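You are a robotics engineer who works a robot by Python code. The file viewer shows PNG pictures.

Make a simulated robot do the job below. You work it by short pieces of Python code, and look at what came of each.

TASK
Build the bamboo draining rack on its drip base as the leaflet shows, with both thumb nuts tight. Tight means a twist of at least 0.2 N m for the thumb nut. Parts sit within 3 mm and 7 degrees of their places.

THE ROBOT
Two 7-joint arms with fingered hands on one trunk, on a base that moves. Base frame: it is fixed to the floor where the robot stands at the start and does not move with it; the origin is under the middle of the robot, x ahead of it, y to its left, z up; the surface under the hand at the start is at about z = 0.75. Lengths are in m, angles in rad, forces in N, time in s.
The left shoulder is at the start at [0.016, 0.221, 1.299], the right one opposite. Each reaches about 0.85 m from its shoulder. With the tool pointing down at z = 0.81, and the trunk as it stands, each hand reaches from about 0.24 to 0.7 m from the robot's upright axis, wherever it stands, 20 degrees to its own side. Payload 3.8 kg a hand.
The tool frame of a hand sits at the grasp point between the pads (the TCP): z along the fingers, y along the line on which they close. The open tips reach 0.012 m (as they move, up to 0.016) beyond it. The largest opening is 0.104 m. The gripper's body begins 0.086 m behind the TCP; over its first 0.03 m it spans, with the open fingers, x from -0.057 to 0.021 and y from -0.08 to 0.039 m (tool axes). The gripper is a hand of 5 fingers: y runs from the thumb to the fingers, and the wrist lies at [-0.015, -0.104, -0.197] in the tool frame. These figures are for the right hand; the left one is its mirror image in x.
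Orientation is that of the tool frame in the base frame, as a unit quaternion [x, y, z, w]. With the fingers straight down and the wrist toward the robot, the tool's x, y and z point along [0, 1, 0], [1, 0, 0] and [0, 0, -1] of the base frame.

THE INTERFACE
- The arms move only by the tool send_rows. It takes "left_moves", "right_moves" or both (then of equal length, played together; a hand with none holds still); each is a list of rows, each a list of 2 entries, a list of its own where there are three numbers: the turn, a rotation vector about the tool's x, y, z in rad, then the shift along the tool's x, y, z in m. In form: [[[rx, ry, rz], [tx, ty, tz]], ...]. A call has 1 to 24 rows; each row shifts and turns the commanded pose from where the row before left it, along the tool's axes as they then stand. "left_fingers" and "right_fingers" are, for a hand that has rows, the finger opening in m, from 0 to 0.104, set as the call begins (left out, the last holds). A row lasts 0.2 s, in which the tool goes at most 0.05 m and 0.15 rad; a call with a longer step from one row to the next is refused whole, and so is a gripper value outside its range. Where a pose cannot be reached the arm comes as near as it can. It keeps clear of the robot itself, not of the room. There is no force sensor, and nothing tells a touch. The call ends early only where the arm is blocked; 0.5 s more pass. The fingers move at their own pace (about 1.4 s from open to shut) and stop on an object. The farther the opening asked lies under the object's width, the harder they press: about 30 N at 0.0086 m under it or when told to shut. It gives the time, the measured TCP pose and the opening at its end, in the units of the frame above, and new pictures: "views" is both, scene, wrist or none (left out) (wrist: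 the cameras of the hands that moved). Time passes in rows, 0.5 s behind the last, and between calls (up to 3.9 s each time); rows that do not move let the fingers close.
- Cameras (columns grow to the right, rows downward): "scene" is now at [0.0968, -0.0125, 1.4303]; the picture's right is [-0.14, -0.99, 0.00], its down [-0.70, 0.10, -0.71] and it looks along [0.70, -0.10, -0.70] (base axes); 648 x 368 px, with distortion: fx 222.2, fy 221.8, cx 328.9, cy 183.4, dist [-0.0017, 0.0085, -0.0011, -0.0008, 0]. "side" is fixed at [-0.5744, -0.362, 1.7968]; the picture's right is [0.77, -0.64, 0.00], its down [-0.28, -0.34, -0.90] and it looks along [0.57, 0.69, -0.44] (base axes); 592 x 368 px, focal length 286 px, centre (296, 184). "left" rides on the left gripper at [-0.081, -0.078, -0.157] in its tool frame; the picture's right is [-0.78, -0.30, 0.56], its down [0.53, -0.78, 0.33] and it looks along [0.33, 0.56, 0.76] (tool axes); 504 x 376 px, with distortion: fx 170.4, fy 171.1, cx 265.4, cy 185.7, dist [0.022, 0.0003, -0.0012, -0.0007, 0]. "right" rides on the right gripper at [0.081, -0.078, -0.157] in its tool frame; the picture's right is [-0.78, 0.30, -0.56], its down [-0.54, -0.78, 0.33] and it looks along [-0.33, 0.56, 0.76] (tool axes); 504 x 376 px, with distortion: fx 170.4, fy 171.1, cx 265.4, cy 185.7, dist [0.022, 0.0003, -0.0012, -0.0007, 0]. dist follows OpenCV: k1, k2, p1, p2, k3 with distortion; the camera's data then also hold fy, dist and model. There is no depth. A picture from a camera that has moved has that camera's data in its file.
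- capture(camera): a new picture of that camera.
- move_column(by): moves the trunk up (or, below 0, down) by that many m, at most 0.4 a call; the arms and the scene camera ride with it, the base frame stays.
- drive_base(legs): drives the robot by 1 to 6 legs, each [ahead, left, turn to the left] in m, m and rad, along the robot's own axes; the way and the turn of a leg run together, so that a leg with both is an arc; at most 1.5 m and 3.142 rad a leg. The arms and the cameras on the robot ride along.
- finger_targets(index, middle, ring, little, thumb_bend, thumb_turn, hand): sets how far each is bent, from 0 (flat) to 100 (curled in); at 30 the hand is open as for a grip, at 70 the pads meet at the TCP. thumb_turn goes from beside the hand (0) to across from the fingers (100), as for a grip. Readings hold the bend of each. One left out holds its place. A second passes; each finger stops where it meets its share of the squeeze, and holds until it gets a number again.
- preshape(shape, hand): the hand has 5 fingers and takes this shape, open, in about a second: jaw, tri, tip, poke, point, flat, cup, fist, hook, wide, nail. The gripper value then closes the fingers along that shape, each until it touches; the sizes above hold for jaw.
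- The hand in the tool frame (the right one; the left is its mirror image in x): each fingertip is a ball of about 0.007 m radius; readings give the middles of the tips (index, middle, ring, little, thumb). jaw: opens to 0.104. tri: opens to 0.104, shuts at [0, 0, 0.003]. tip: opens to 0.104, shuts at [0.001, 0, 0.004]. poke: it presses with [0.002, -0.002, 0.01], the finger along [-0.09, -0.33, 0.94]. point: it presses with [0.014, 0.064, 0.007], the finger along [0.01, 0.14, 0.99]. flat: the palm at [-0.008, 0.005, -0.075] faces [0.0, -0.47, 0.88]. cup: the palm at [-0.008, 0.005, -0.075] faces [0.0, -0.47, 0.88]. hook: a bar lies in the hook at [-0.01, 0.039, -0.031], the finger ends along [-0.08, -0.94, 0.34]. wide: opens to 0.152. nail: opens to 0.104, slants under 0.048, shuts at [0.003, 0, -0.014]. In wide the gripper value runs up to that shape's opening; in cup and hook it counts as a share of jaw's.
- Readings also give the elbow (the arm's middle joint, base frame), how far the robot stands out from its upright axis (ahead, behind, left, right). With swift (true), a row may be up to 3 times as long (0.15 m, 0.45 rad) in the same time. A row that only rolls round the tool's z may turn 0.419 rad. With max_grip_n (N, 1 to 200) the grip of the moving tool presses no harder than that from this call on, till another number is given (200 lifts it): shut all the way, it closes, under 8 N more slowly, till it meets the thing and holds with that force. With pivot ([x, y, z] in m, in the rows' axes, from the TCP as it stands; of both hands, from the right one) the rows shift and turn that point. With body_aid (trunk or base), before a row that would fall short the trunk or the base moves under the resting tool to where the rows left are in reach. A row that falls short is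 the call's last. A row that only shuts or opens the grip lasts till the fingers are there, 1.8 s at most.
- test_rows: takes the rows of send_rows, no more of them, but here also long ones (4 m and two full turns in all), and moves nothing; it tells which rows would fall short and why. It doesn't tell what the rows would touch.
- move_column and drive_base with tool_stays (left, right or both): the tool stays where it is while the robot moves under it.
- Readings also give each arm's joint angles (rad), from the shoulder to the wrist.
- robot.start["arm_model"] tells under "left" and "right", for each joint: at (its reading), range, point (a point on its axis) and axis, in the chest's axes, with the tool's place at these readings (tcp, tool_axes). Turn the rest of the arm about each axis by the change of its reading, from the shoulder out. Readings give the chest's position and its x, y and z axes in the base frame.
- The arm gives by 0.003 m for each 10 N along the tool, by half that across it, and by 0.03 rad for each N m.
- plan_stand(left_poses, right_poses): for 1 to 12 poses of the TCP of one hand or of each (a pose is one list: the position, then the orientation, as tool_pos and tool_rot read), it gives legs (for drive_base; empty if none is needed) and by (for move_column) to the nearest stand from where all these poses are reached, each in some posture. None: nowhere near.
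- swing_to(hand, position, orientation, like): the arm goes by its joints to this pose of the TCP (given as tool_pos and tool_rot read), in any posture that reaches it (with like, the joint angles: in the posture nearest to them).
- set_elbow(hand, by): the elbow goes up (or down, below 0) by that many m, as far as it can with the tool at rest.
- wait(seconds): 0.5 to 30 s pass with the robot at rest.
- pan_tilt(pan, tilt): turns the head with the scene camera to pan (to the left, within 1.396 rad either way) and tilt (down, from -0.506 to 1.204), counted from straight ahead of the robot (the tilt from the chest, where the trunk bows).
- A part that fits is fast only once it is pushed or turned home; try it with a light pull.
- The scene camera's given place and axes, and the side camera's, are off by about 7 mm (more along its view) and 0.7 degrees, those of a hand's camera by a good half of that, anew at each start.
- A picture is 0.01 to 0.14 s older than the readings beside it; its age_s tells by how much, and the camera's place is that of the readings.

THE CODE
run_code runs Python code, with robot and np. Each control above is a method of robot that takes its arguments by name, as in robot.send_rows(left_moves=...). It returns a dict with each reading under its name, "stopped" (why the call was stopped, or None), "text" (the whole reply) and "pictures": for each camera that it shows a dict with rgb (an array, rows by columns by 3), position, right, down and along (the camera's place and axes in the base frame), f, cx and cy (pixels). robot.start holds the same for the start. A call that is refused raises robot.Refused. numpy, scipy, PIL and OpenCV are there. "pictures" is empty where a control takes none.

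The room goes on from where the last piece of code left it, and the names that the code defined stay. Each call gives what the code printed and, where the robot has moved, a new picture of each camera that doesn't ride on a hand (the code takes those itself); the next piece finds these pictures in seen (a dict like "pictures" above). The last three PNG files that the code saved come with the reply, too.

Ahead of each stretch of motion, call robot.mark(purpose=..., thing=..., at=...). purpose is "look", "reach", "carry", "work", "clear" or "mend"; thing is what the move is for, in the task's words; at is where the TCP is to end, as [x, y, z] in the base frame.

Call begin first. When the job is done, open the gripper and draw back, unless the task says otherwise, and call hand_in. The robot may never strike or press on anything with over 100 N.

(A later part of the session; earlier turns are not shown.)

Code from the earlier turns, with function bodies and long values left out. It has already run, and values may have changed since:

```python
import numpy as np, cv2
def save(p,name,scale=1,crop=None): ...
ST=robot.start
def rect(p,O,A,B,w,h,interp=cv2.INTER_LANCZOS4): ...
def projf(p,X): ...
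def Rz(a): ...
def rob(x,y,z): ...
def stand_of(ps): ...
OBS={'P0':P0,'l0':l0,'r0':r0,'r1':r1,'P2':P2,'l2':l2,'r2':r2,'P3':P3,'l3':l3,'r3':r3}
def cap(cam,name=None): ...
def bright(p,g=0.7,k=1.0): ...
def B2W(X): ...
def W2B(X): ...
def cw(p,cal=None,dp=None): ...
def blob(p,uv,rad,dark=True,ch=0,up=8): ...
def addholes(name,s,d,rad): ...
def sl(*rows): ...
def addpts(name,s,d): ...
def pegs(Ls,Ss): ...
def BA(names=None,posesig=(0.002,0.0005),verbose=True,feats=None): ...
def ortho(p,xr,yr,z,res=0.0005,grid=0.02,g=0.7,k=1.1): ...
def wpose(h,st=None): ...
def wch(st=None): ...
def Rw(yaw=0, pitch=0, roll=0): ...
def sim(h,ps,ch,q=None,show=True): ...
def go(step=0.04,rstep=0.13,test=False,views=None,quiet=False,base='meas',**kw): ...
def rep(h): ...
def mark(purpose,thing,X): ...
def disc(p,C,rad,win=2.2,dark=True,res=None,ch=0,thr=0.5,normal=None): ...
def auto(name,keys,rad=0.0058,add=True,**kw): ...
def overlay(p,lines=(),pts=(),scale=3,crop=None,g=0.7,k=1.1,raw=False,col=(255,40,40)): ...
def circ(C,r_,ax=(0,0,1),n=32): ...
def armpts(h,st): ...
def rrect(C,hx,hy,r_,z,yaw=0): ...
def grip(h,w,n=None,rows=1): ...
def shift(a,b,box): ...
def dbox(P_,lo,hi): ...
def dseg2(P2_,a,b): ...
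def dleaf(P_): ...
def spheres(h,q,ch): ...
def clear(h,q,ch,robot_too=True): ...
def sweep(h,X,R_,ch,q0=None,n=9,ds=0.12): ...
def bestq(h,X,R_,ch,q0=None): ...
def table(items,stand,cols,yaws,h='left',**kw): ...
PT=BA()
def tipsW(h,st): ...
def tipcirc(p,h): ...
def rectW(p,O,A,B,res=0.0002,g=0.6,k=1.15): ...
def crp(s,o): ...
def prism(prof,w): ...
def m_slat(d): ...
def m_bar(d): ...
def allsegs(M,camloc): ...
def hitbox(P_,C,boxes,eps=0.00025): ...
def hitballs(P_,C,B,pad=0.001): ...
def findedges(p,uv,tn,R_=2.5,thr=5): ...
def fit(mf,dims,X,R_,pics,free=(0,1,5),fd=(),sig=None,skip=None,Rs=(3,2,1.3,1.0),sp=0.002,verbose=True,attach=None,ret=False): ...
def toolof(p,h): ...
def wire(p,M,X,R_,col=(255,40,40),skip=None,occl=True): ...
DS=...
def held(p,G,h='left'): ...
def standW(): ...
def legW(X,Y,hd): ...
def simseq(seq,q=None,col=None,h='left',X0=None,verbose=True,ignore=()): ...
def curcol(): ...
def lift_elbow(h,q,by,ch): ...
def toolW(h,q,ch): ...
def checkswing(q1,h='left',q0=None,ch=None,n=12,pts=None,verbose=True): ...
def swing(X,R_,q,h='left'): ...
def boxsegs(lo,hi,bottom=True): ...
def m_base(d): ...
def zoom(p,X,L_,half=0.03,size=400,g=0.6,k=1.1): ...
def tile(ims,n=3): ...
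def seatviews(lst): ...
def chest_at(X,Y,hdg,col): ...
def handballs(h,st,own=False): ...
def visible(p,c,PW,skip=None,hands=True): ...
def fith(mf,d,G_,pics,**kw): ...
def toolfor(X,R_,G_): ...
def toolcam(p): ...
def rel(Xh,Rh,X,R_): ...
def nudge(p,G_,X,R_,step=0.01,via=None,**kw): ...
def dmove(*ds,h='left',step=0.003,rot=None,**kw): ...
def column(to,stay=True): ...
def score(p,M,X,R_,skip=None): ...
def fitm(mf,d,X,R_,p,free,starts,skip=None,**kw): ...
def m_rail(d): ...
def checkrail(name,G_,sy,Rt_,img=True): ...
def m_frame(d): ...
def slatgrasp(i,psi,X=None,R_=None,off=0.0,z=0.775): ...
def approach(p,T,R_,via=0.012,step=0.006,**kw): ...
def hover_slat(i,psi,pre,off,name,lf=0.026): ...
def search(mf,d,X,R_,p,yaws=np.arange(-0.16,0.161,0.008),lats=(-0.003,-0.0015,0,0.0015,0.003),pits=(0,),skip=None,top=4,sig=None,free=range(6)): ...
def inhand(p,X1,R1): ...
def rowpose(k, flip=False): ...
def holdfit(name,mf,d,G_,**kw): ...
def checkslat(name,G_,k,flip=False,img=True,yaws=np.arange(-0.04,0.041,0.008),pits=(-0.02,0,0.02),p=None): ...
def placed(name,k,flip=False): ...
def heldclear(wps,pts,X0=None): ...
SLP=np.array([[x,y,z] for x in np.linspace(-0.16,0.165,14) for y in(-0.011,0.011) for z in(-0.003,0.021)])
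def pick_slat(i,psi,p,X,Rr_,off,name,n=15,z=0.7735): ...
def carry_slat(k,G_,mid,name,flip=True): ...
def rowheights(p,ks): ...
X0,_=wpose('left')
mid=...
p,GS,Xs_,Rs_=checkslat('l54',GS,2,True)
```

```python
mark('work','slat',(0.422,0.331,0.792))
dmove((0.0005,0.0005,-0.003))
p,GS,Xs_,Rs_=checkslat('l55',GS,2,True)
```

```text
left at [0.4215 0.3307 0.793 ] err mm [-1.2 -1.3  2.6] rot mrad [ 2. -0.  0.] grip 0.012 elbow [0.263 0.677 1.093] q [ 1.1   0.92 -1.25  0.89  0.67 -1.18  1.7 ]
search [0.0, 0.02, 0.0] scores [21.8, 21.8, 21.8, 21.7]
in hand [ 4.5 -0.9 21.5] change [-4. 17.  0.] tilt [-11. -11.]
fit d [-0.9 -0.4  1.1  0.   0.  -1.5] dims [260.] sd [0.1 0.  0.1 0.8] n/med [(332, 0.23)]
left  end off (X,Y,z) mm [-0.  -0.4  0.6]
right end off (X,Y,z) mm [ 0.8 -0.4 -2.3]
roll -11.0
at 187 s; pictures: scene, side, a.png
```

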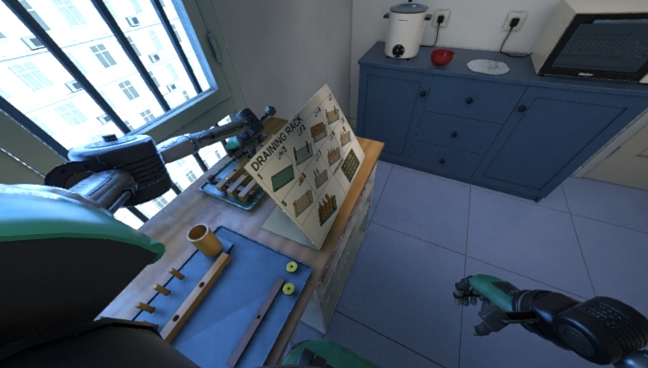

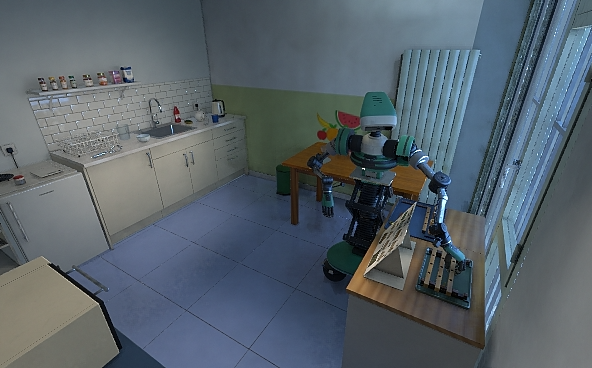

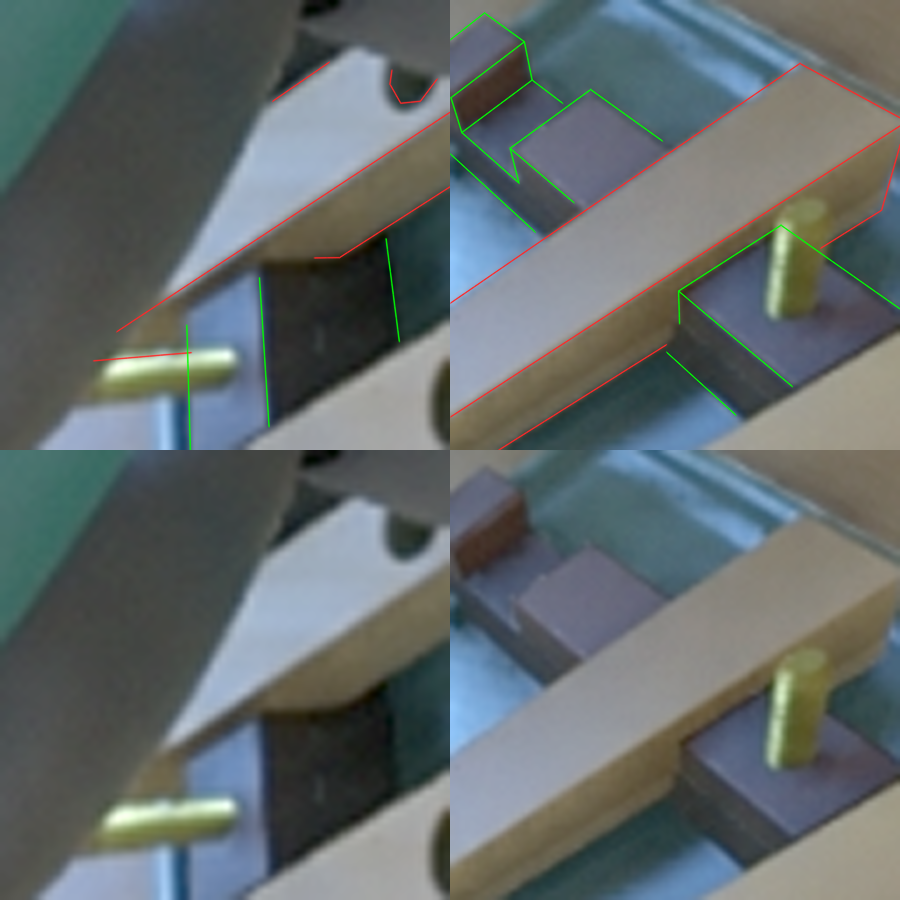

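```python
mark('clear','slat',(0.42,0.35,0.85))
grip('left',0.028)
X0,R0_=wpose('left')
go(left=[(X0+[0,0,0.03],R0_,0.015),(X0+[-0.005,0.02,0.055],Rw(-5))])
p=placed('l56',2,True); p.pop('occ',None); rowheights(p,(4,3,2))
save(overlay(p,[],[],2.5,(100,60,504,376),0.6),'b.png')
back=[((0.40,0.42,0.885),Rw(-25)),((0.39,0.47,0.905),Rw(-70)),((0.375,0.53,0.92),Rw(-130)),((0.28,0.68,0.925),Rw(-175)),((0.24,0.80,0.89),Rw(-178))]
T,R_=slatgrasp(1,-180); print(T)
for col in(-0.1,-0.15):
    print('col',col)
    q,w,e=simseq([col]+back+[(T+[0,0,0.035],R_),(T,R_)])
    mid=[(T+[-.0,-.02,.11],Rw(-178)),((0.27,0.68,0.925),Rw(-175)),((0.375,0.53,0.92),Rw(-130)),((0.405,0.46,0.905),Rw(-60)),((0.44,0.40,0.875),Rw(-10))]
    Xr,_=rowpose(1)
    simseq(mid+[((Xr[0],0.33,0.835),Rw(-3)),((Xr[0],0.33,0.792),Rw(-5,pitch=-2,roll=-3))],q=q,X0=(T,R_),col=col)
```

```text
left grip 0.0265 bend [59.0, 60.0, 60.0, 59.0, 60.0, 100.0] tips [[-5.9, 21.8, 4.2], [11.5, 21.2, 4.0], [28.6, 20.9, -0.1], [43.1, 24.0, -11.4], [-0.4, -23.0, 3.0]]
left at [0.4147 0.3481 0.8467] err mm [-1.9 -2.5 -0.9] rot mrad [ 1. -6.  3.] grip 0.0262 elbow [0.288 0.693 1.122] q [ 1.16  1.03 -1.25  1.07  0.73 -1.36  1.65]
fit d [-1.   0.1  0.8  0.   0.  -0.9] dims [260.] sd [0.1 0.  0.1 0.5] n/med [(384, 0.21)]
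left  end off (X,Y,z) mm [ 0.  -0.  -0.9]
right end off (X,Y,z) mm [-0.2 -0.  -1. ]
roll -13.0
4 [[-72.3, 131.2, 34.0], [-72.8, -128.8, 29.2]]
3 [[-24.1, 130.0, 35.3], [-24.1, -130.0, 33.9]]
2 [[24.3, 130.1, 34.9], [24.0, -129.9, 35.1]]
[0.2394 0.8207 0.775 ]
col -0.1
  -0.1 err 0.0000 clear 0.072 wrist-leaflet q [ 1.16  1.02 -1.25  1.06  0.73 -1.36  1.65] elbow [0.286 0.691 1.119]
  [0.4   0.42  0.885] err 0.0001 clear 0.073 wrist-leaflet q [ 1.07  1.45 -1.25  1.63  0.81 -1.21  1.52] elbow [0.338 0.794 1.169]
  [0.39  0.47  0.905] err 0.0001 clear 0.077 cam-leaflet q [ 1.01  1.8  -1.3   1.81  1.24 -0.6   0.61] elbow [0.342 0.877 1.226]
  [0.375 0.53  0.92 ] err 0.0001 clear 0.063 wrist-handle q [ 1.26  1.83 -1.5   1.57  2.32 -0.96 -1.27] elbow [0.341 0.894 1.216]
  [0.28  0.68  0.925] err 0.0000 clear 0.059 wrist-handle q [ 1.27  2.13 -1.57  2.01  2.3  -1.29 -1.85] elbow [0.314 0.971 1.245]
  [0.24 0.8  0.89] err 0.0000 clear 0.107 wrist-handle q [ 1.23  2.46 -1.81  2.26  2.2  -1.19 -2.1 ] elbow [0.257 1.043 1.277]
  [0.239 0.821 0.81 ] err 0.0000 clear 0.067 wrist-longpegs q [ 1.28  2.32 -2.09  2.14  2.12 -1.01 -2.2 ] elbow [0.282 1.023 1.25 ]
  [0.239 0.821 0.775] err 0.0000 clear 0.038 wrist-longpegs q [ 1.33  2.22 -2.21  2.06  2.12 -0.93 -2.24] elbow [0.297 1.007 1.232]
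  [0.239 0.801 0.885] err 0.0000 clear 0.058 wrist-longpegs q [ 1.23  2.45 -1.83  2.26  2.19 -1.18 -2.1 ] elbow [0.259 1.042 1.276]
  [0.27  0.68  0.925] err 0.0000 clear 0.107 palm-leaflet q [ 1.28  2.14 -1.57  2.04  2.29 -1.28 -1.83] elbow [0.313 0.973 1.246]
  [0.375 0.53  0.92 ] err 0.0000 clear 0.061 wrist-handle q [ 1.27  1.83 -1.5   1.57  2.32 -0.96 -1.27] elbow [0.341 0.894 1.216]
  [0.405 0.46  0.905] err 0.0001 clear 0.065 wrist-handle q [ 0.95  1.75 -1.22  1.77  1.11 -0.69  0.86] elbow [0.343 0.865 1.221]
  [0.44  0.4   0.875] err 0.0000 clear 0.094 cam-leaflet q [ 1.05  1.28 -1.15  1.35  0.78 -1.33  1.59] elbow [0.323 0.754 1.142]
  [0.471 0.33  0.835] err 0.0001 clear 0.077 palm-window q [ 1.21  0.81 -1.15  0.54  0.69 -1.18  1.42] elbow [0.244 0.646 1.11 ]
  [0.471 0.33  0.792] err 0.0001 clear 0.068 elbow-leaflet q [ 1.15  0.76 -1.13  0.43  0.73 -1.02  1.39] elbow [0.233 0.644 1.094]
col -0.15
  -0.15 err 0.0001 clear 0.072 wrist-leaflet q [ 1.26  1.14 -1.2   1.24  0.75 -1.48  1.63] elbow [0.305 0.699 1.084]
  [0.4   0.42  0.885] err 0.0000 clear 0.073 wrist-leaflet q [ 1.18  1.55 -1.19  1.74  0.88 -1.3   1.46] elbow [0.343 0.802 1.134]
  [0.39  0.47  0.905] err 0.0001 clear 0.077 cam-leaflet q [ 1.16  1.91 -1.26  1.89  1.36 -0.71  0.52] elbow [0.336 0.89  1.186]
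  [0.375 0.53  0.92 ] err 0.0001 clear 0.064 wrist-handle q [ 1.43  1.92 -1.45  1.64  2.25 -1.1  -1.17] elbow [0.335 0.904 1.165]
  [0.28  0.68  0.925] err 0.0000 clear 0.059 wrist-handle q [ 1.48  2.23 -1.51  2.06  2.29 -1.48 -1.76] elbow [0.299 0.987 1.181]
  [0.24 0.8  0.89] err 0.0134 clear 0.106 wrist-handle q [ 0.9   2.54 -1.57  2.28  2.51 -1.16 -2.31] elbow [0.241 0.987 1.305]
  [0.239 0.821 0.81 ] err 0.0038 clear 0.067 wrist-longpegs q [ 0.68  2.38 -1.72  2.25  2.62 -0.85 -2.57] elbow [0.274 0.936 1.303]
  [0.239 0.821 0.775] err 0.0000 clear 0.038 wrist-longpegs q [ 0.7   2.26 -1.78  2.19  2.61 -0.77 -2.59] elbow [0.295 0.925 1.277]
  [0.239 0.801 0.885] err 0.0111 clear 0.058 wrist-longpegs q [ 0.84  2.54 -1.57  2.29  2.55 -1.12 -2.35] elbow [0.241 0.978 1.313]
  [0.27  0.68  0.925] err 0.0032 clear 0.107 palm-leaflet q [ 1.02  2.29 -1.29  2.1   2.52 -1.28 -1.94] elbow [0.289 0.961 1.258]
  [0.375 0.53  0.92 ] err 0.0000 clear 0.061 wrist-handle q [ 0.87  1.99 -1.1   1.64  2.54 -0.97 -1.34] elbow [0.329 0.887 1.22 ]
  [0.405 0.46  0.905] err 0.0001 clear 0.065 wrist-handle q [-0.16  2.49 -0.67  1.85  2.56 -0.02  0.14] elbow [0.244 0.746 1.344]
  [0.44  0.4   0.875] err 0.0032 clear 0.095 cam-leaflet q [-0.6   2.49 -0.26  1.48  1.77 -0.65  1.79] elbow [0.235 0.659 1.288]
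  [0.471 0.33  0.835] err 0.0001 clear 0.077 palm-window q [-1.09  2.47  0.07  0.87  2.02 -0.83  1.58] elbow [0.233 0.608 1.187]
  [0.471 0.33  0.792] err 0.0080 clear 0.075 palm-table q [-1.12  2.47  0.    0.93  2.05 -0.64  1.64] elbow [0.234 0.608 1.18 ]
at 189 s; pictures: scene, side, a.png, b.png
```

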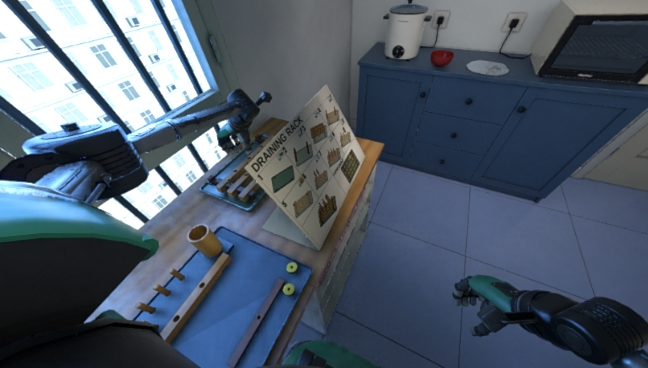

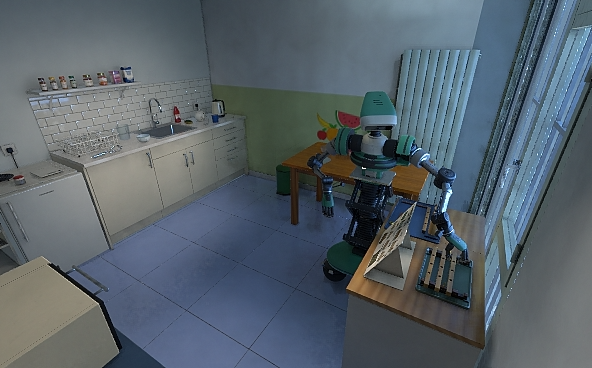

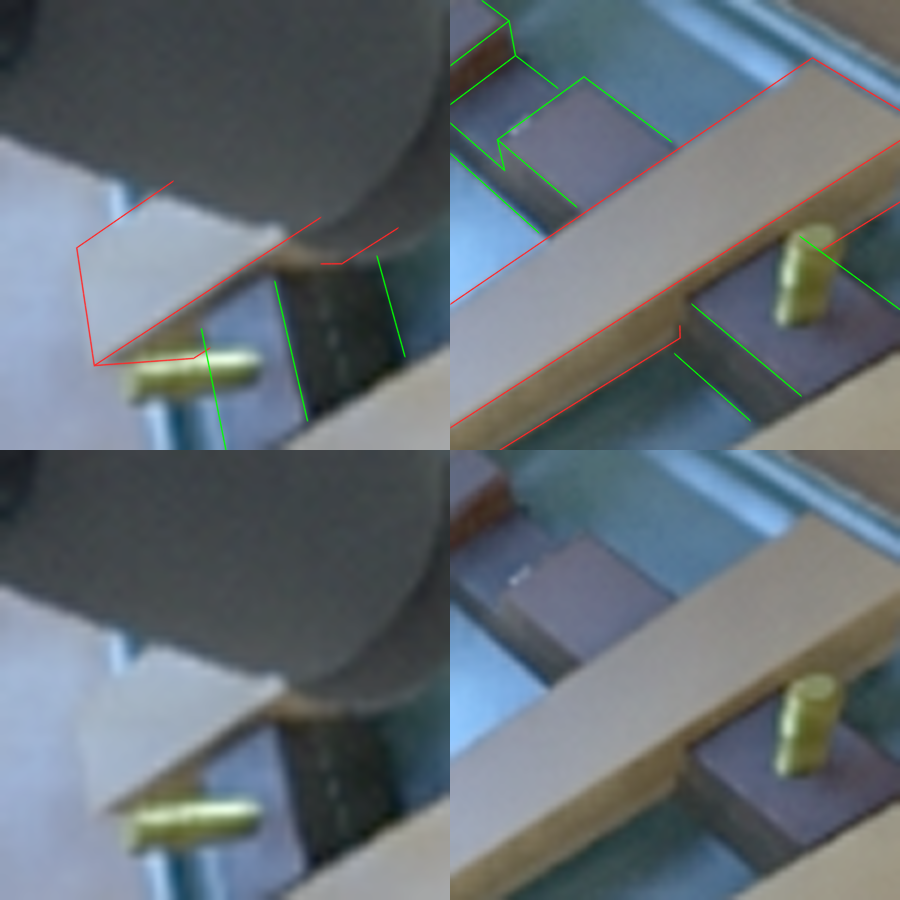

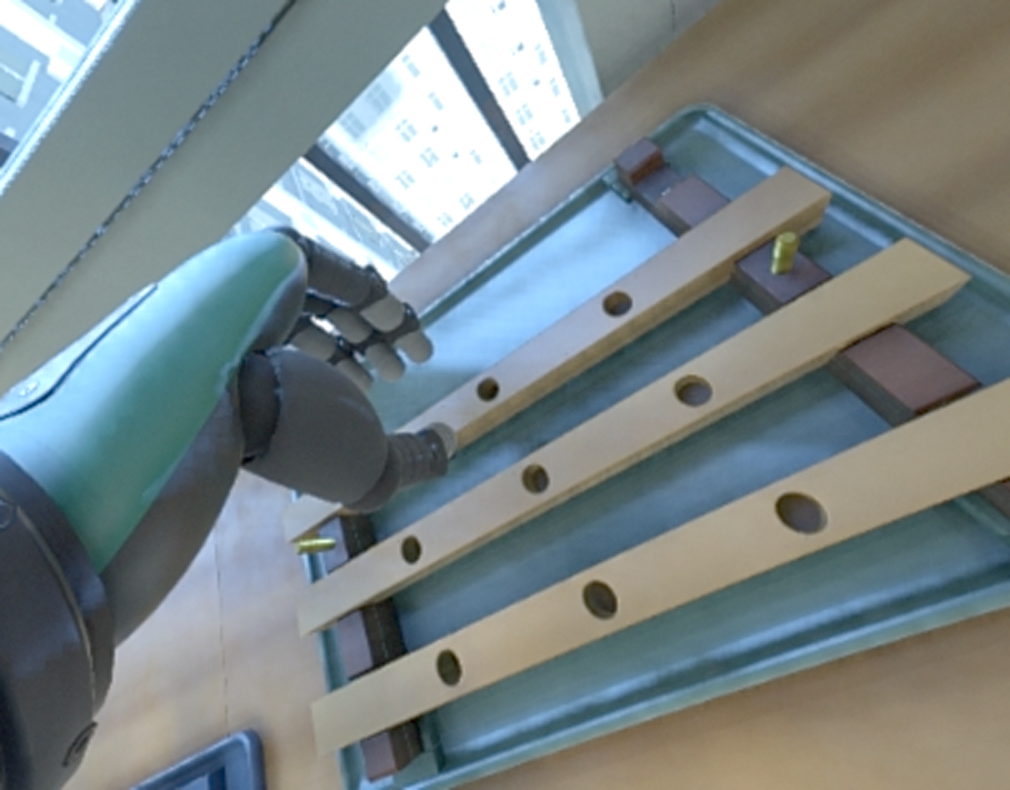

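```python
print([k for k in OBS])
ims=[ortho(OBS[n],(0.20,0.345),(0.62,1.02),z,0.0004,0.01) for n,z in(('l50',0.7774),('l51a',0.7774))]
save(np.vstack(ims),'a.png')
```

```text
['P0', 'l0', 'r0', 'r1', 'P2', 'l2', 'r2', 'P3', 'l3', 'r3', 'P4', 'r4', 'l4', 'P5', 'r5', 'l5', 'r6', 'l6', 'P6', 'P7', 'r8', 'P8', 'r9', 'P9', 'r10', 'P10', 'r11', 'l12', 'r12', 'P12', 'l13', 'l14', 'r14', 'l15', 'r15', 'P15', 'l16', 'r16', 'P16', 'l17', 'P17', 'r17', 'l18', 'l19', 'P19', 'l20', 'P20', 'l21', 'l22', 'l23', 'l24', 'l25', 'l26', 'r26', 'l27', 'l28', 'l29', 'P29', 'l30', 'l31', 'l32', 'l33', 'l34', 'l35a', 'l35', 'l36', 'l37', 'l38', 'l39', 'l40', 'l41', 'l42', 'l43', 'l44a', 'l44', 'l45', 'l46', 'l47', 'l48', 'l49', 'l50', 'l51a', 'l51', 'l52', 'l53', 'l54', 'l55', 'l56']
at 189 s; pictures: a.png
```

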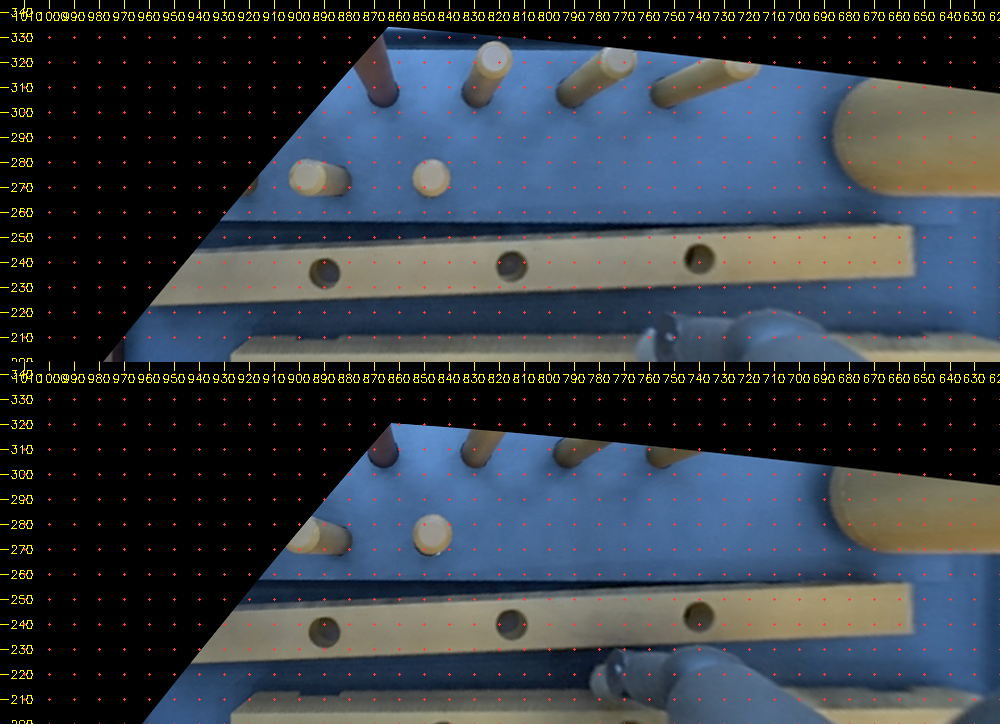

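```python
for n in OBS:
    if n[0]=='l' and int(''.join(c for c in n if c.isdigit()))>=12:
        c=cw(OBS[n]); u=projf(c,[(0.29,0.80,0.77)])[0]; f=(np.array((0.29,0.80,0.77))-c['position'])@c['along']
        print(n,c['position'].round(3),u.round(0),round(f,2))
```

```text
l12 [0.158 1.113 1.025] [243. 149.] 0.41
l13 [0.155 1.111 0.932] [212. 126.] 0.34
l14 [0.154 1.112 0.932] [212. 126.] 0.34
l15 [0.25  0.876 1.118] [340. 226.] 0.32
l16 [0.25  0.879 1.118] [340. 224.] 0.32
l17 [0.285 0.857 1.118] [365. 226.] 0.3
l18 [0.311 0.403 1.096] [214177. 279548.] 0.02
l19 [0.312 0.403 1.096] [210038. 273683.] 0.02
l20 [0.317 0.287 0.97 ] [1.1924e+12 1.7838e+12] -0.15
l21 [0.315 0.281 0.95 ] [1.0857e+12 1.7226e+12] -0.17
l22 [0.315 0.283 0.941] [1.0020e+12 1.5853e+12] -0.17
l23 [0.315 0.281 0.937] [1.0010e+12 1.5856e+12] -0.18
l24 [0.315 0.283 0.986] [1.3534e+12 2.0092e+12] -0.14
l25 [0.31  0.476 1.078] [6506. 7932.] 0.05
l26 [0.13  0.942 0.982] [341. 596.] 0.12
l27 [0.125 0.94  0.937] [331. 814.] 0.09
l28 [0.128 0.94  0.933] [323. 812.] 0.08
l29 [0.321 0.541 0.963] [1.1948e+11 1.4166e+11] -0.01
l30 [0.31  0.544 0.947] [8.3323e+10 1.2162e+11] -0.03
l31 [0.31  0.544 0.935] [7.2454e+10 1.0751e+11] -0.04
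l32 [0.31  0.544 0.931] [6.9550e+10 1.0379e+11] -0.04
l33 [0.316 0.662 1.072] [568. 427.] 0.14
l34 [0.192 0.877 0.966] [386. 460.] 0.12
l35a [0.19  0.874 0.925] [400. 553.] 0.09
l35 [0.19  0.874 0.925] [400. 554.] 0.09
l36 [0.21  0.869 1.03 ] [385. 372.] 0.17
l37 [0.418 0.401 0.983] [ 894. -241.] 0.13
l38 [0.41  0.414 0.961] [1257. -460.] 0.1
l39 [0.408 0.412 0.949] [1456. -635.] 0.09
l40 [0.406 0.41  0.943] [1557. -709.] 0.08
l41 [0.406 0.41  0.943] [1608. -745.] 0.08
l42 [0.411 0.449 0.997] [ 784. -127.] 0.14
l43 [0.232 0.888 0.961] [332. 375.] 0.14
l44a [0.226 0.888 0.926] [323. 415.] 0.11
l44 [0.227 0.888 0.926] [323. 415.] 0.11
l45 [0.292 0.254 0.985] [105. 398.] 0.33
l46 [0.288 0.268 0.965] [ 63. 440.] 0.28
l47 [0.287 0.269 0.947] [ 41. 449.] 0.26
l48 [0.286 0.269 0.945] [ 37. 452.] 0.26
l49 [0.3   0.278 0.997] [116. 406.] 0.32
l50 [0.268 0.85  0.964] [349. 308.] 0.15
l51a [0.267 0.851 0.927] [338. 319.] 0.13
l51 [0.267 0.851 0.927] [338. 320.] 0.13
l52 [0.347 0.259 0.985] [ 96. 439.] 0.3
l53 [0.333 0.265 0.964] [ 46. 486.] 0.26
l54 [0.335 0.268 0.949] [ 12. 519.] 0.23
l55 [0.336 0.269 0.947] [ 10. 523.] 0.23
l56 [0.334 0.276 0.998] [114. 438.] 0.3
at 189 s; pictures: none, as the robot has not moved
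```

```python
def boxw(lo,hi,col=(255,40,40)):
    return [(s,col) for s in np.array(boxsegs(lo,hi))]
ims=[]
for n in('l13','l34','l43','l44a','l50','l51a'):
    ims.append(cv2.resize(ortho(OBS[n],(0.225,0.335),(0.72,1.02),0.768,0.0004,0.01),None,fx=0.9,fy=0.9))
save(tile(ims,2),'a.png')
save(np.vstack([overlay(OBS['l13'],[],[],4,(170,80,420,220),0.6),overlay(OBS['l43'],[],[],4,(254,236,504,376),0.6)]),'b.png')
```

```text
at 189 s; pictures: a.png, b.png
```

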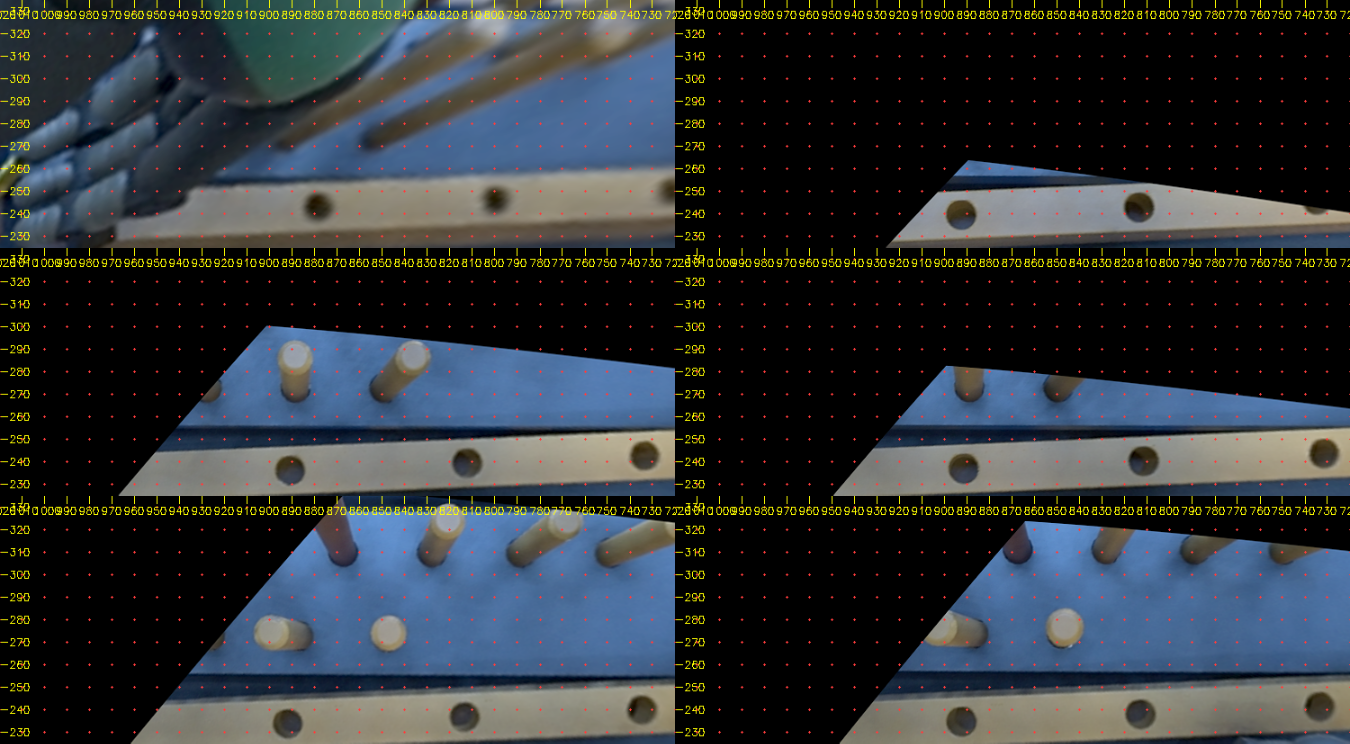

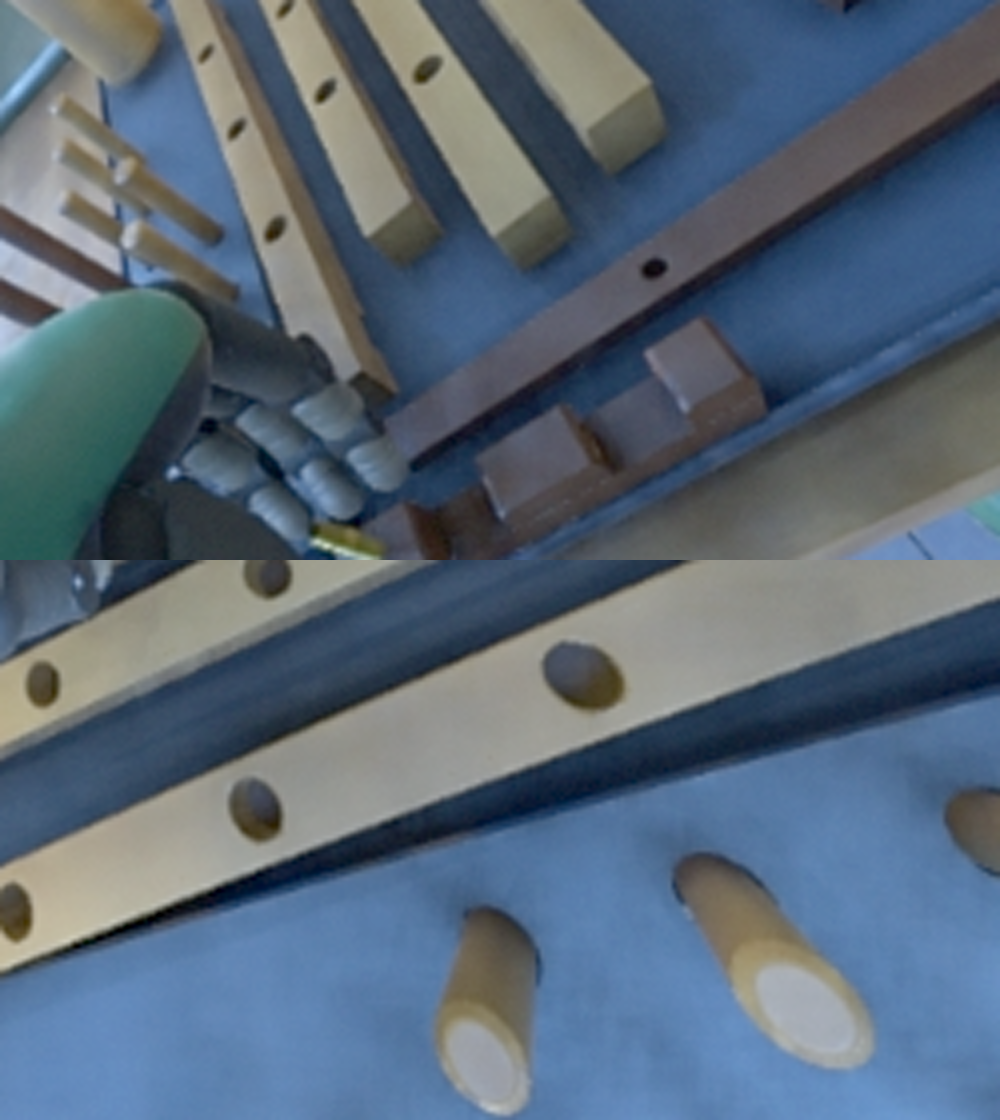

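```python
ims=[]
for z in(0.7615,0.7655,0.7695):
    im=ortho(OBS['l50'],(0.295,0.325),(0.735,0.885),z,0.000125,0.005)
    ims.append(im)
save(np.vstack(ims),'a.png')
```

```text
at 189 s; pictures: a.png
```

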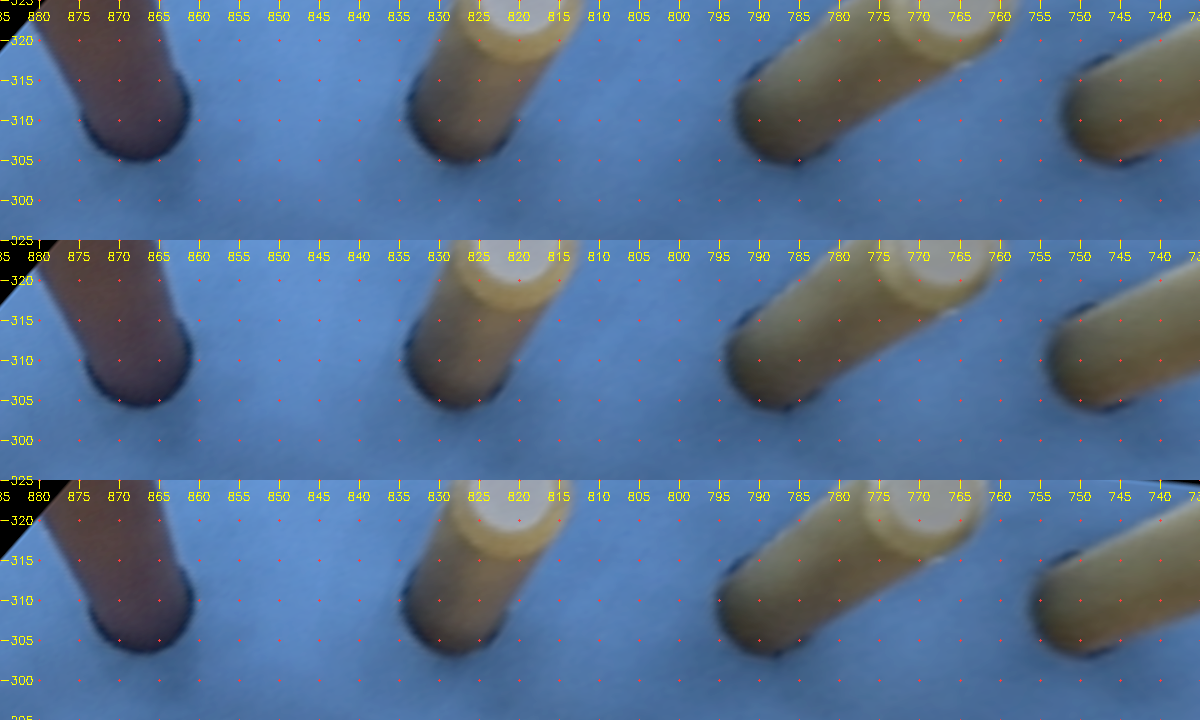

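```python
back=[((0.40,0.42,0.885),Rw(-25)),((0.39,0.47,0.905),Rw(-70)),((0.375,0.53,0.92),Rw(-130)),((0.28,0.68,0.92),Rw(-175)),((0.236,0.79,0.875),Rw(-178))]
p,X,Rr_=hover_slat(1,-180,back,0.0,'l57',lf=0.025)
save(overlay(p,wire(p,m_slat(DS),X,Rr_),[],2.5,None,0.6),'a.png')
```

```text
sim (np.float64(0.038009325106358426), 'wrist-longpegs') 0.00011202414858476375
TEST 33 rows: ['every row is in reach']
left at [0.2417 0.8223 0.8141] err mm [2.2 1.6 4.1] rot mrad [ 3.  4. -7.] grip 0.0243 elbow [0.281 1.025 1.254] q [ 1.27  2.33 -2.08  2.13  2.13 -1.03 -2.22]
fit d [ 1.1 -0.7  0.   0.   0.  -1.1] dims [319.7  20.7  23.9  19.2   5.7 260.5] sd [0.  0.1 0.4] n/med [(430, 0.13)]
at 196 s; pictures: scene, side, a.png
```

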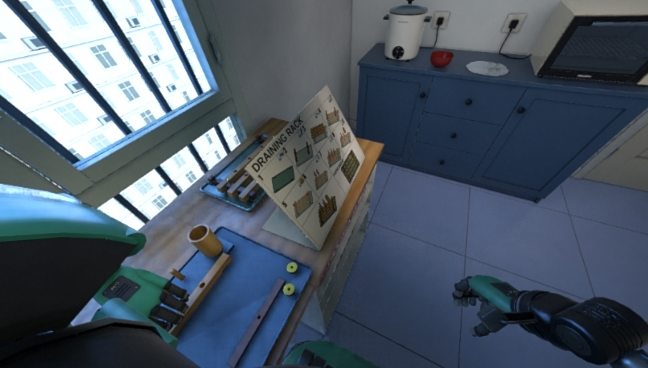

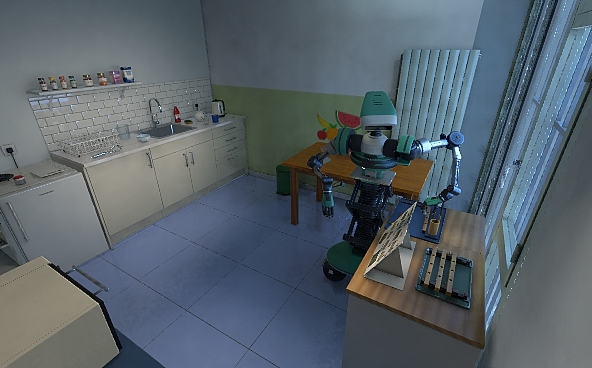

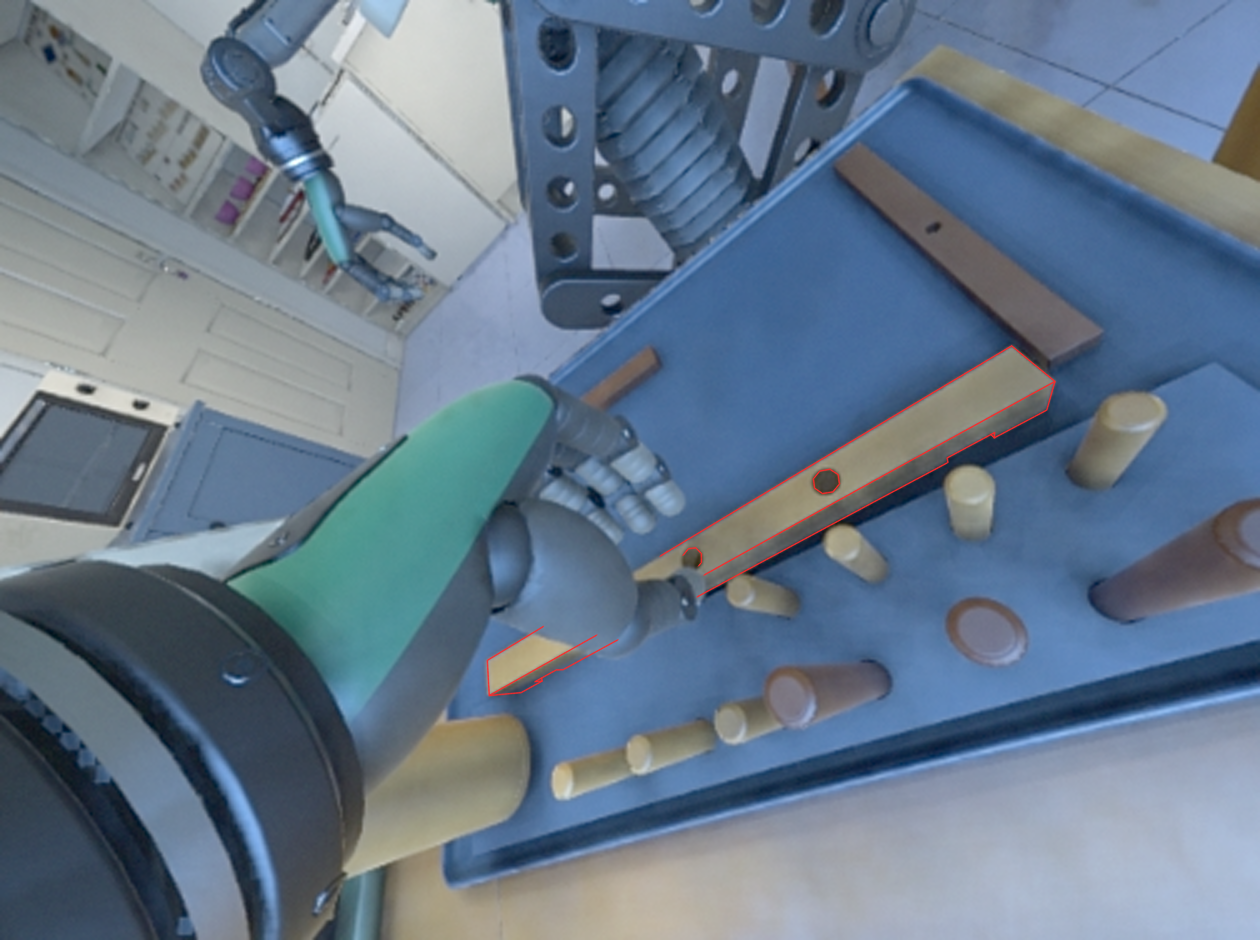

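```python
PEG={k:(np.array(PT[k][:2]),0.0062,0.815 if k[0]=='p' else 0.862) for k in('L1','L2','L3','L4','p1','p2','p3','p4','p5','p6','p7')}
PEG['cup']=(np.array(PT['cup'][:2]),0.023,0.857)
def localballs(st=None,h='left'):
    st=st or ST; B=handballs(h,st); X_,R_=wpose(h,st); B[:,:3]=(B[:,:3]-X_)@R_
    return np.vstack([B,[-0.081,-0.078,-0.157,0.024]])
def pegclear(X_,R_,B=None,pegs=None,skip=()):
    B=localballs() if B is None else B; P_=X_+B[:,:3]@R_.T; out=[]
    for k,(c,r_,zt) in (pegs or PEG).items():
        if k in skip: continue
        d=np.hypot(np.maximum(np.linalg.norm(P_[:,:2]-c,axis=1)-r_,0),np.maximum(P_[:,2]-zt,0))-B[:,3]; i=d.argmin(); out.append((round(float(d[i])*1e3,1),k,int(i)))
    return sorted(out)[:3]
T,R_=slatgrasp(1,-180,X,Rr_,z=0.7757); print(pegclear(T,R_))
if pegclear(T,R_)[0][0]>5: GS=pick_slat(1,-180,p,X,Rr_,0.0,'l58',z=0.7757)
```

```text
[(6.7, 'p4', 68), (22.2, 'p5', 68), (35.2, 'p6', 68)]
approach [ -3.8  -3.8 -37.4] [-2. -5.  7.]
left at [0.2376 0.8201 0.7792] err mm [-0.2  1.6  2.5] rot mrad [2. 3. 1.] grip 0.0244 elbow [0.296 1.004 1.234] q [ 1.32  2.23 -2.19  2.07  2.12 -0.94 -2.23]
left grip 0.0135 bend [66.0, 65.0, 65.0, 70.0, 63.0, 100.0] tips [[-6.6, 12.7, 4.7], [11.6, 13.6, 4.3], [28.2, 12.4, 0.9], [42.5, 10.2, -11.8], [-1.5, -17.0, 2.8]]
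search [-0.016, 0.0, -0.002] scores [18.4, 18.4, 18.3, 18.3]
rel pos mm [-0.1 -1.2 -1.6] rot mrad [ -2.  -6. -18.]
G [ 0.0038 -0.0001  0.0266]
at 199 s; pictures: scene, side, a.png
```

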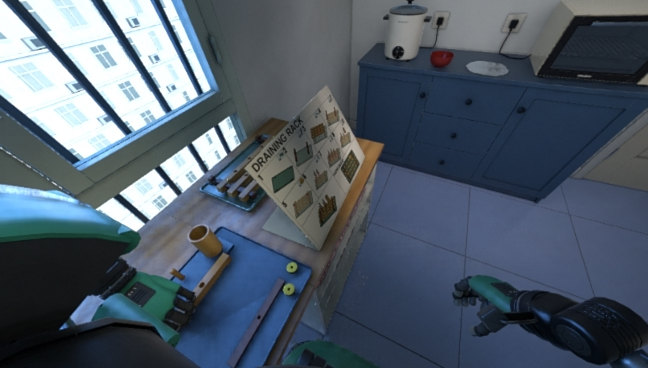

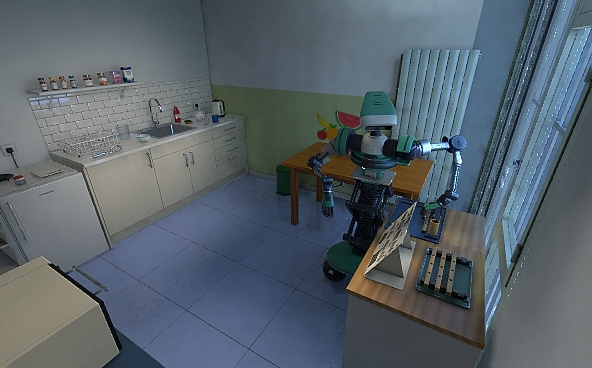

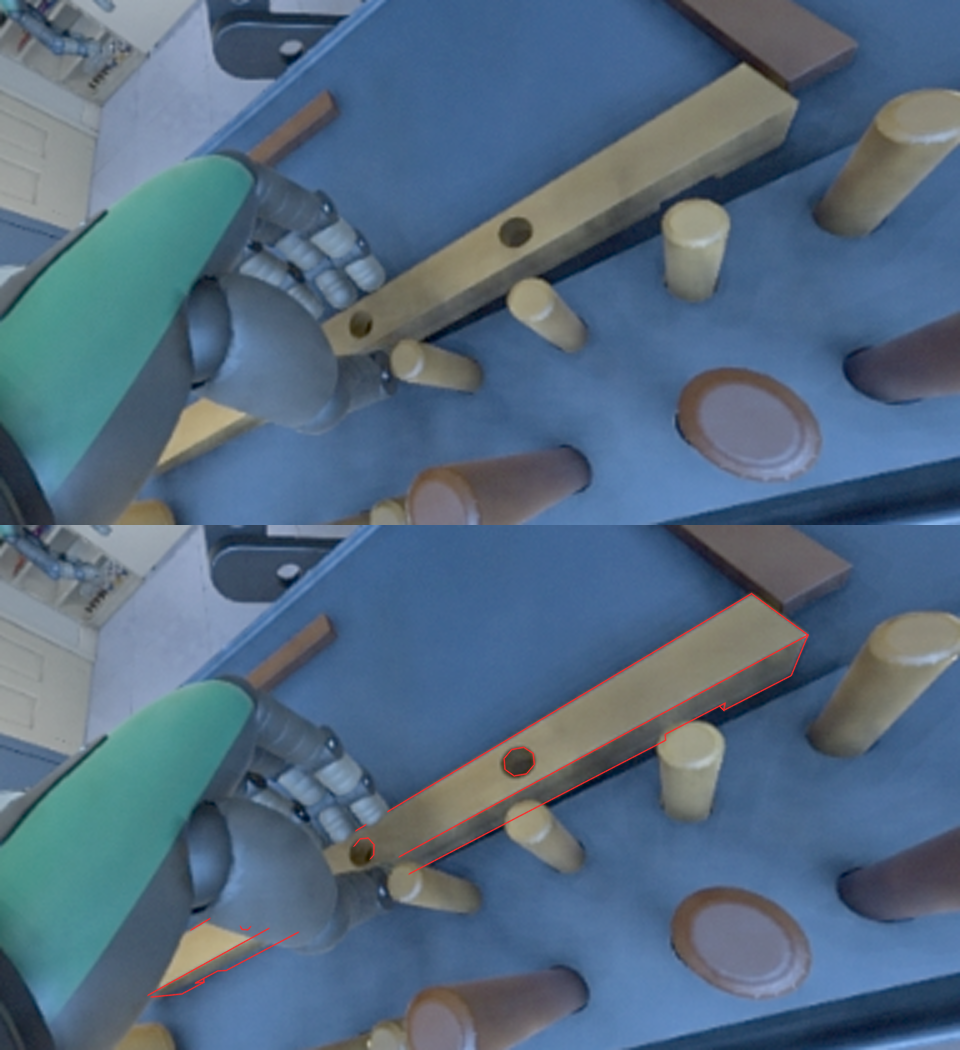

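```python
mark('reach','slat',(0.227,0.820,0.7735))
dmove((-0.011,0,0),step=0.006)
X0,R0_=wpose('left')
go(left=[(X0,R0_),(X0+[0,0,-0.0062],R0_,0.003)],lf=0.0185)
grip('left',0.0,15); p3=cap('left','l59')
X1,R1=search(m_slat,DS,X+[-0.010,0,0],Rr_,p3); rel(X1,R1,X,Rr_); GS=inhand(p3,X1,R1); print('G',GS[0])
save(overlay(p3,wire(p3,m_slat(DS),X1,R1),[],2.5,(120,90,504,300),0.6),'a.png')
```

```text
left at [0.2265 0.8188 0.7766] err mm [-0.3  0.3 -0.1] rot mrad [-6.  3.  8.] grip 0.014 elbow [0.296 1.004 1.234] q [ 1.31  2.23 -2.2   2.1   2.11 -0.9  -2.21]
left at [0.2252 0.8183 0.7687] err mm [-1.4 -0.6 -1.7] rot mrad [1. 4. 2.] grip 0.0175 elbow [0.294 1.006 1.229] q [ 1.32  2.21 -2.23  2.08  2.12 -0.88 -2.22]
left grip 0.0151 bend [65.0, 66.0, 66.0, 69.0, 63.0, 100.0] tips [[-5.9, 13.8, 4.3], [11.4, 13.0, 2.7], [27.9, 11.5, 1.0], [41.6, 10.6, -11.8], [-1.0, -17.1, 2.1]]
search [0.064, 0.0, 0.002] scores [20.9, 20.9, 20.8, 20.8]
rel pos mm [-0.3 11.4 -0.2] rot mrad [ 1.  7. 71.]
G [ 0.0041 -0.0008  0.015 ]
at 202 s; pictures: scene, side, a.png
```

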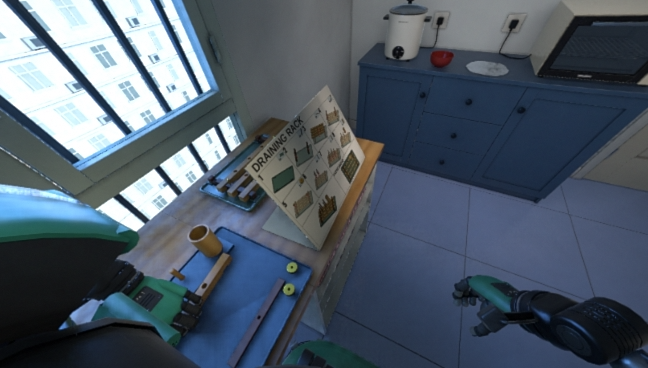

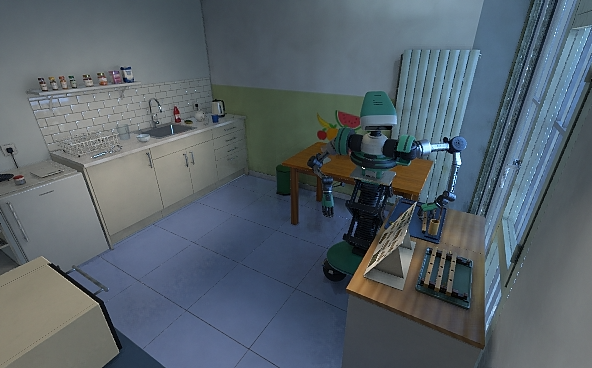

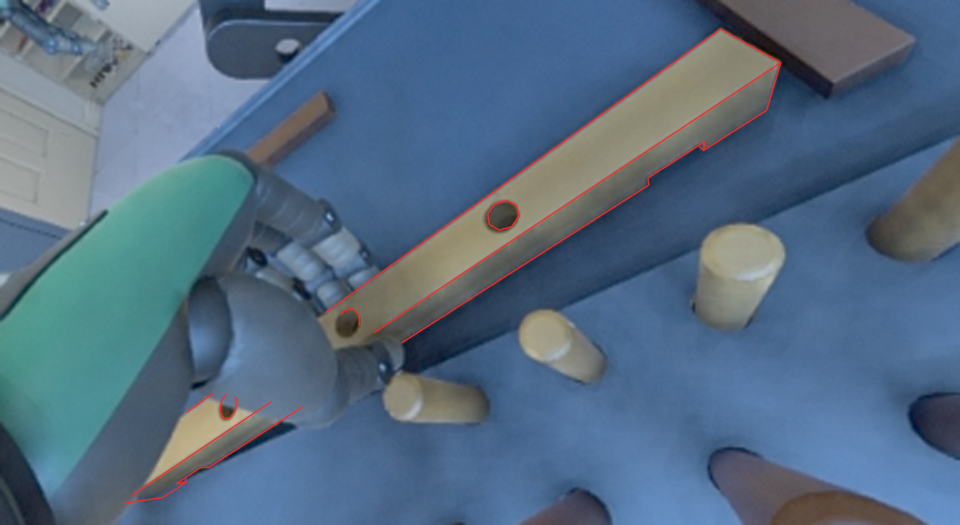

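```python
X0,R0_=wpose('left'); print(np.degrees(np.arctan2(R0_[1,1],R0_[0,1])))
mid=[(X0+[-0.012,-0.005,.075],Rw(-183)),(X0+[-0.005,-.04,.125],Rw(-183)),((0.27,0.68,0.92),Rw(-178)),((0.375,0.53,0.915),Rw(-130)),((0.405,0.46,0.90),Rw(-60)),((0.44,0.40,0.87),Rw(-10))]
Xr,Rrow=rowpose(1,True); Tx,Tr=toolfor(Xr,Rrow,GS); print(Tx,np.degrees(np.arctan2(Tr[1,1],Tr[0,1])))
q,w,e=simseq([(X0+[0,0,0.03],R0_)]+mid+[(Tx+[0,0,0.04],Tr),(Tx+[0,0,-0.003],Rw(-5,pitch=-2,roll=-3)),(Tx+[0,0,-0.003],Rw(-4))])
print(SLP.min(0),SLP.max(0))
SLP2=GS[0]+np.array([[x,y,z] for x in np.linspace(-.16,.16,17) for y in(-.0104,.0104) for z in(-0.003,0.024)])@GS[1].T
print(heldclear(mid,SLP2,(X0+[0,0,0.03],R0_)))
```

```text
-177.3869483316373
[0.4711 0.3297 0.7863] -3.9477014083545634
  [0.225 0.818 0.799] err 0.0000 clear 0.046 wrist-longpegs q [ 1.28  2.29 -2.13  2.16  2.11 -0.94 -2.19] elbow [0.287 1.017 1.247]
  [0.213 0.813 0.844] err 0.0000 clear 0.081 wrist-longpegs q [ 1.21  2.37 -1.97  2.29  2.09 -1.06 -2.15] elbow [0.274 1.027 1.268]
  [0.22  0.778 0.894] err 0.0000 clear 0.125 wrist-longpegs q [ 1.22  2.38 -1.76  2.31  2.17 -1.19 -2.04] elbow [0.272 1.028 1.273]
  [0.27 0.68 0.92] err 0.0000 clear 0.107 palm-leaflet q [ 1.28  2.11 -1.58  2.03  2.28 -1.29 -1.86] elbow [0.316 0.967 1.243]
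  [0.375 0.53  0.915] err 0.0000 clear 0.062 wrist-handle q [ 1.27  1.83 -1.52  1.57  2.33 -0.96 -1.28] elbow [0.341 0.892 1.215]
  [0.405 0.46  0.9  ] err 0.0001 clear 0.066 wrist-handle q [ 0.96  1.75 -1.24  1.76  1.1  -0.68  0.87] elbow [0.344 0.863 1.218]
  [0.44 0.4  0.87] err 0.0000 clear 0.092 cam-leaflet q [ 1.06  1.27 -1.17  1.34  0.78 -1.32  1.6 ] elbow [0.323 0.753 1.142]
  [0.471 0.33  0.826] err 0.0002 clear 0.076 palm-window q [ 1.21  0.8  -1.18  0.53  0.7  -1.15  1.42] elbow [0.243 0.646 1.108]
  [0.471 0.33  0.783] err 0.0002 clear 0.055 elbow-leaflet q [ 1.17  0.7  -1.15  0.32  0.75 -0.97  1.36] elbow [0.219 0.633 1.093]
  [0.471 0.33  0.783] err 0.0045 clear 0.041 elbow-leaflet q [ 1.21  0.62 -1.18  0.19  0.71 -0.97  1.34] elbow [0.199 0.618 1.095]
[-0.16  -0.011 -0.003] [0.165 0.011 0.021]
(0.023, 'cup')
at 202 s; pictures: none, as the robot has not moved
```

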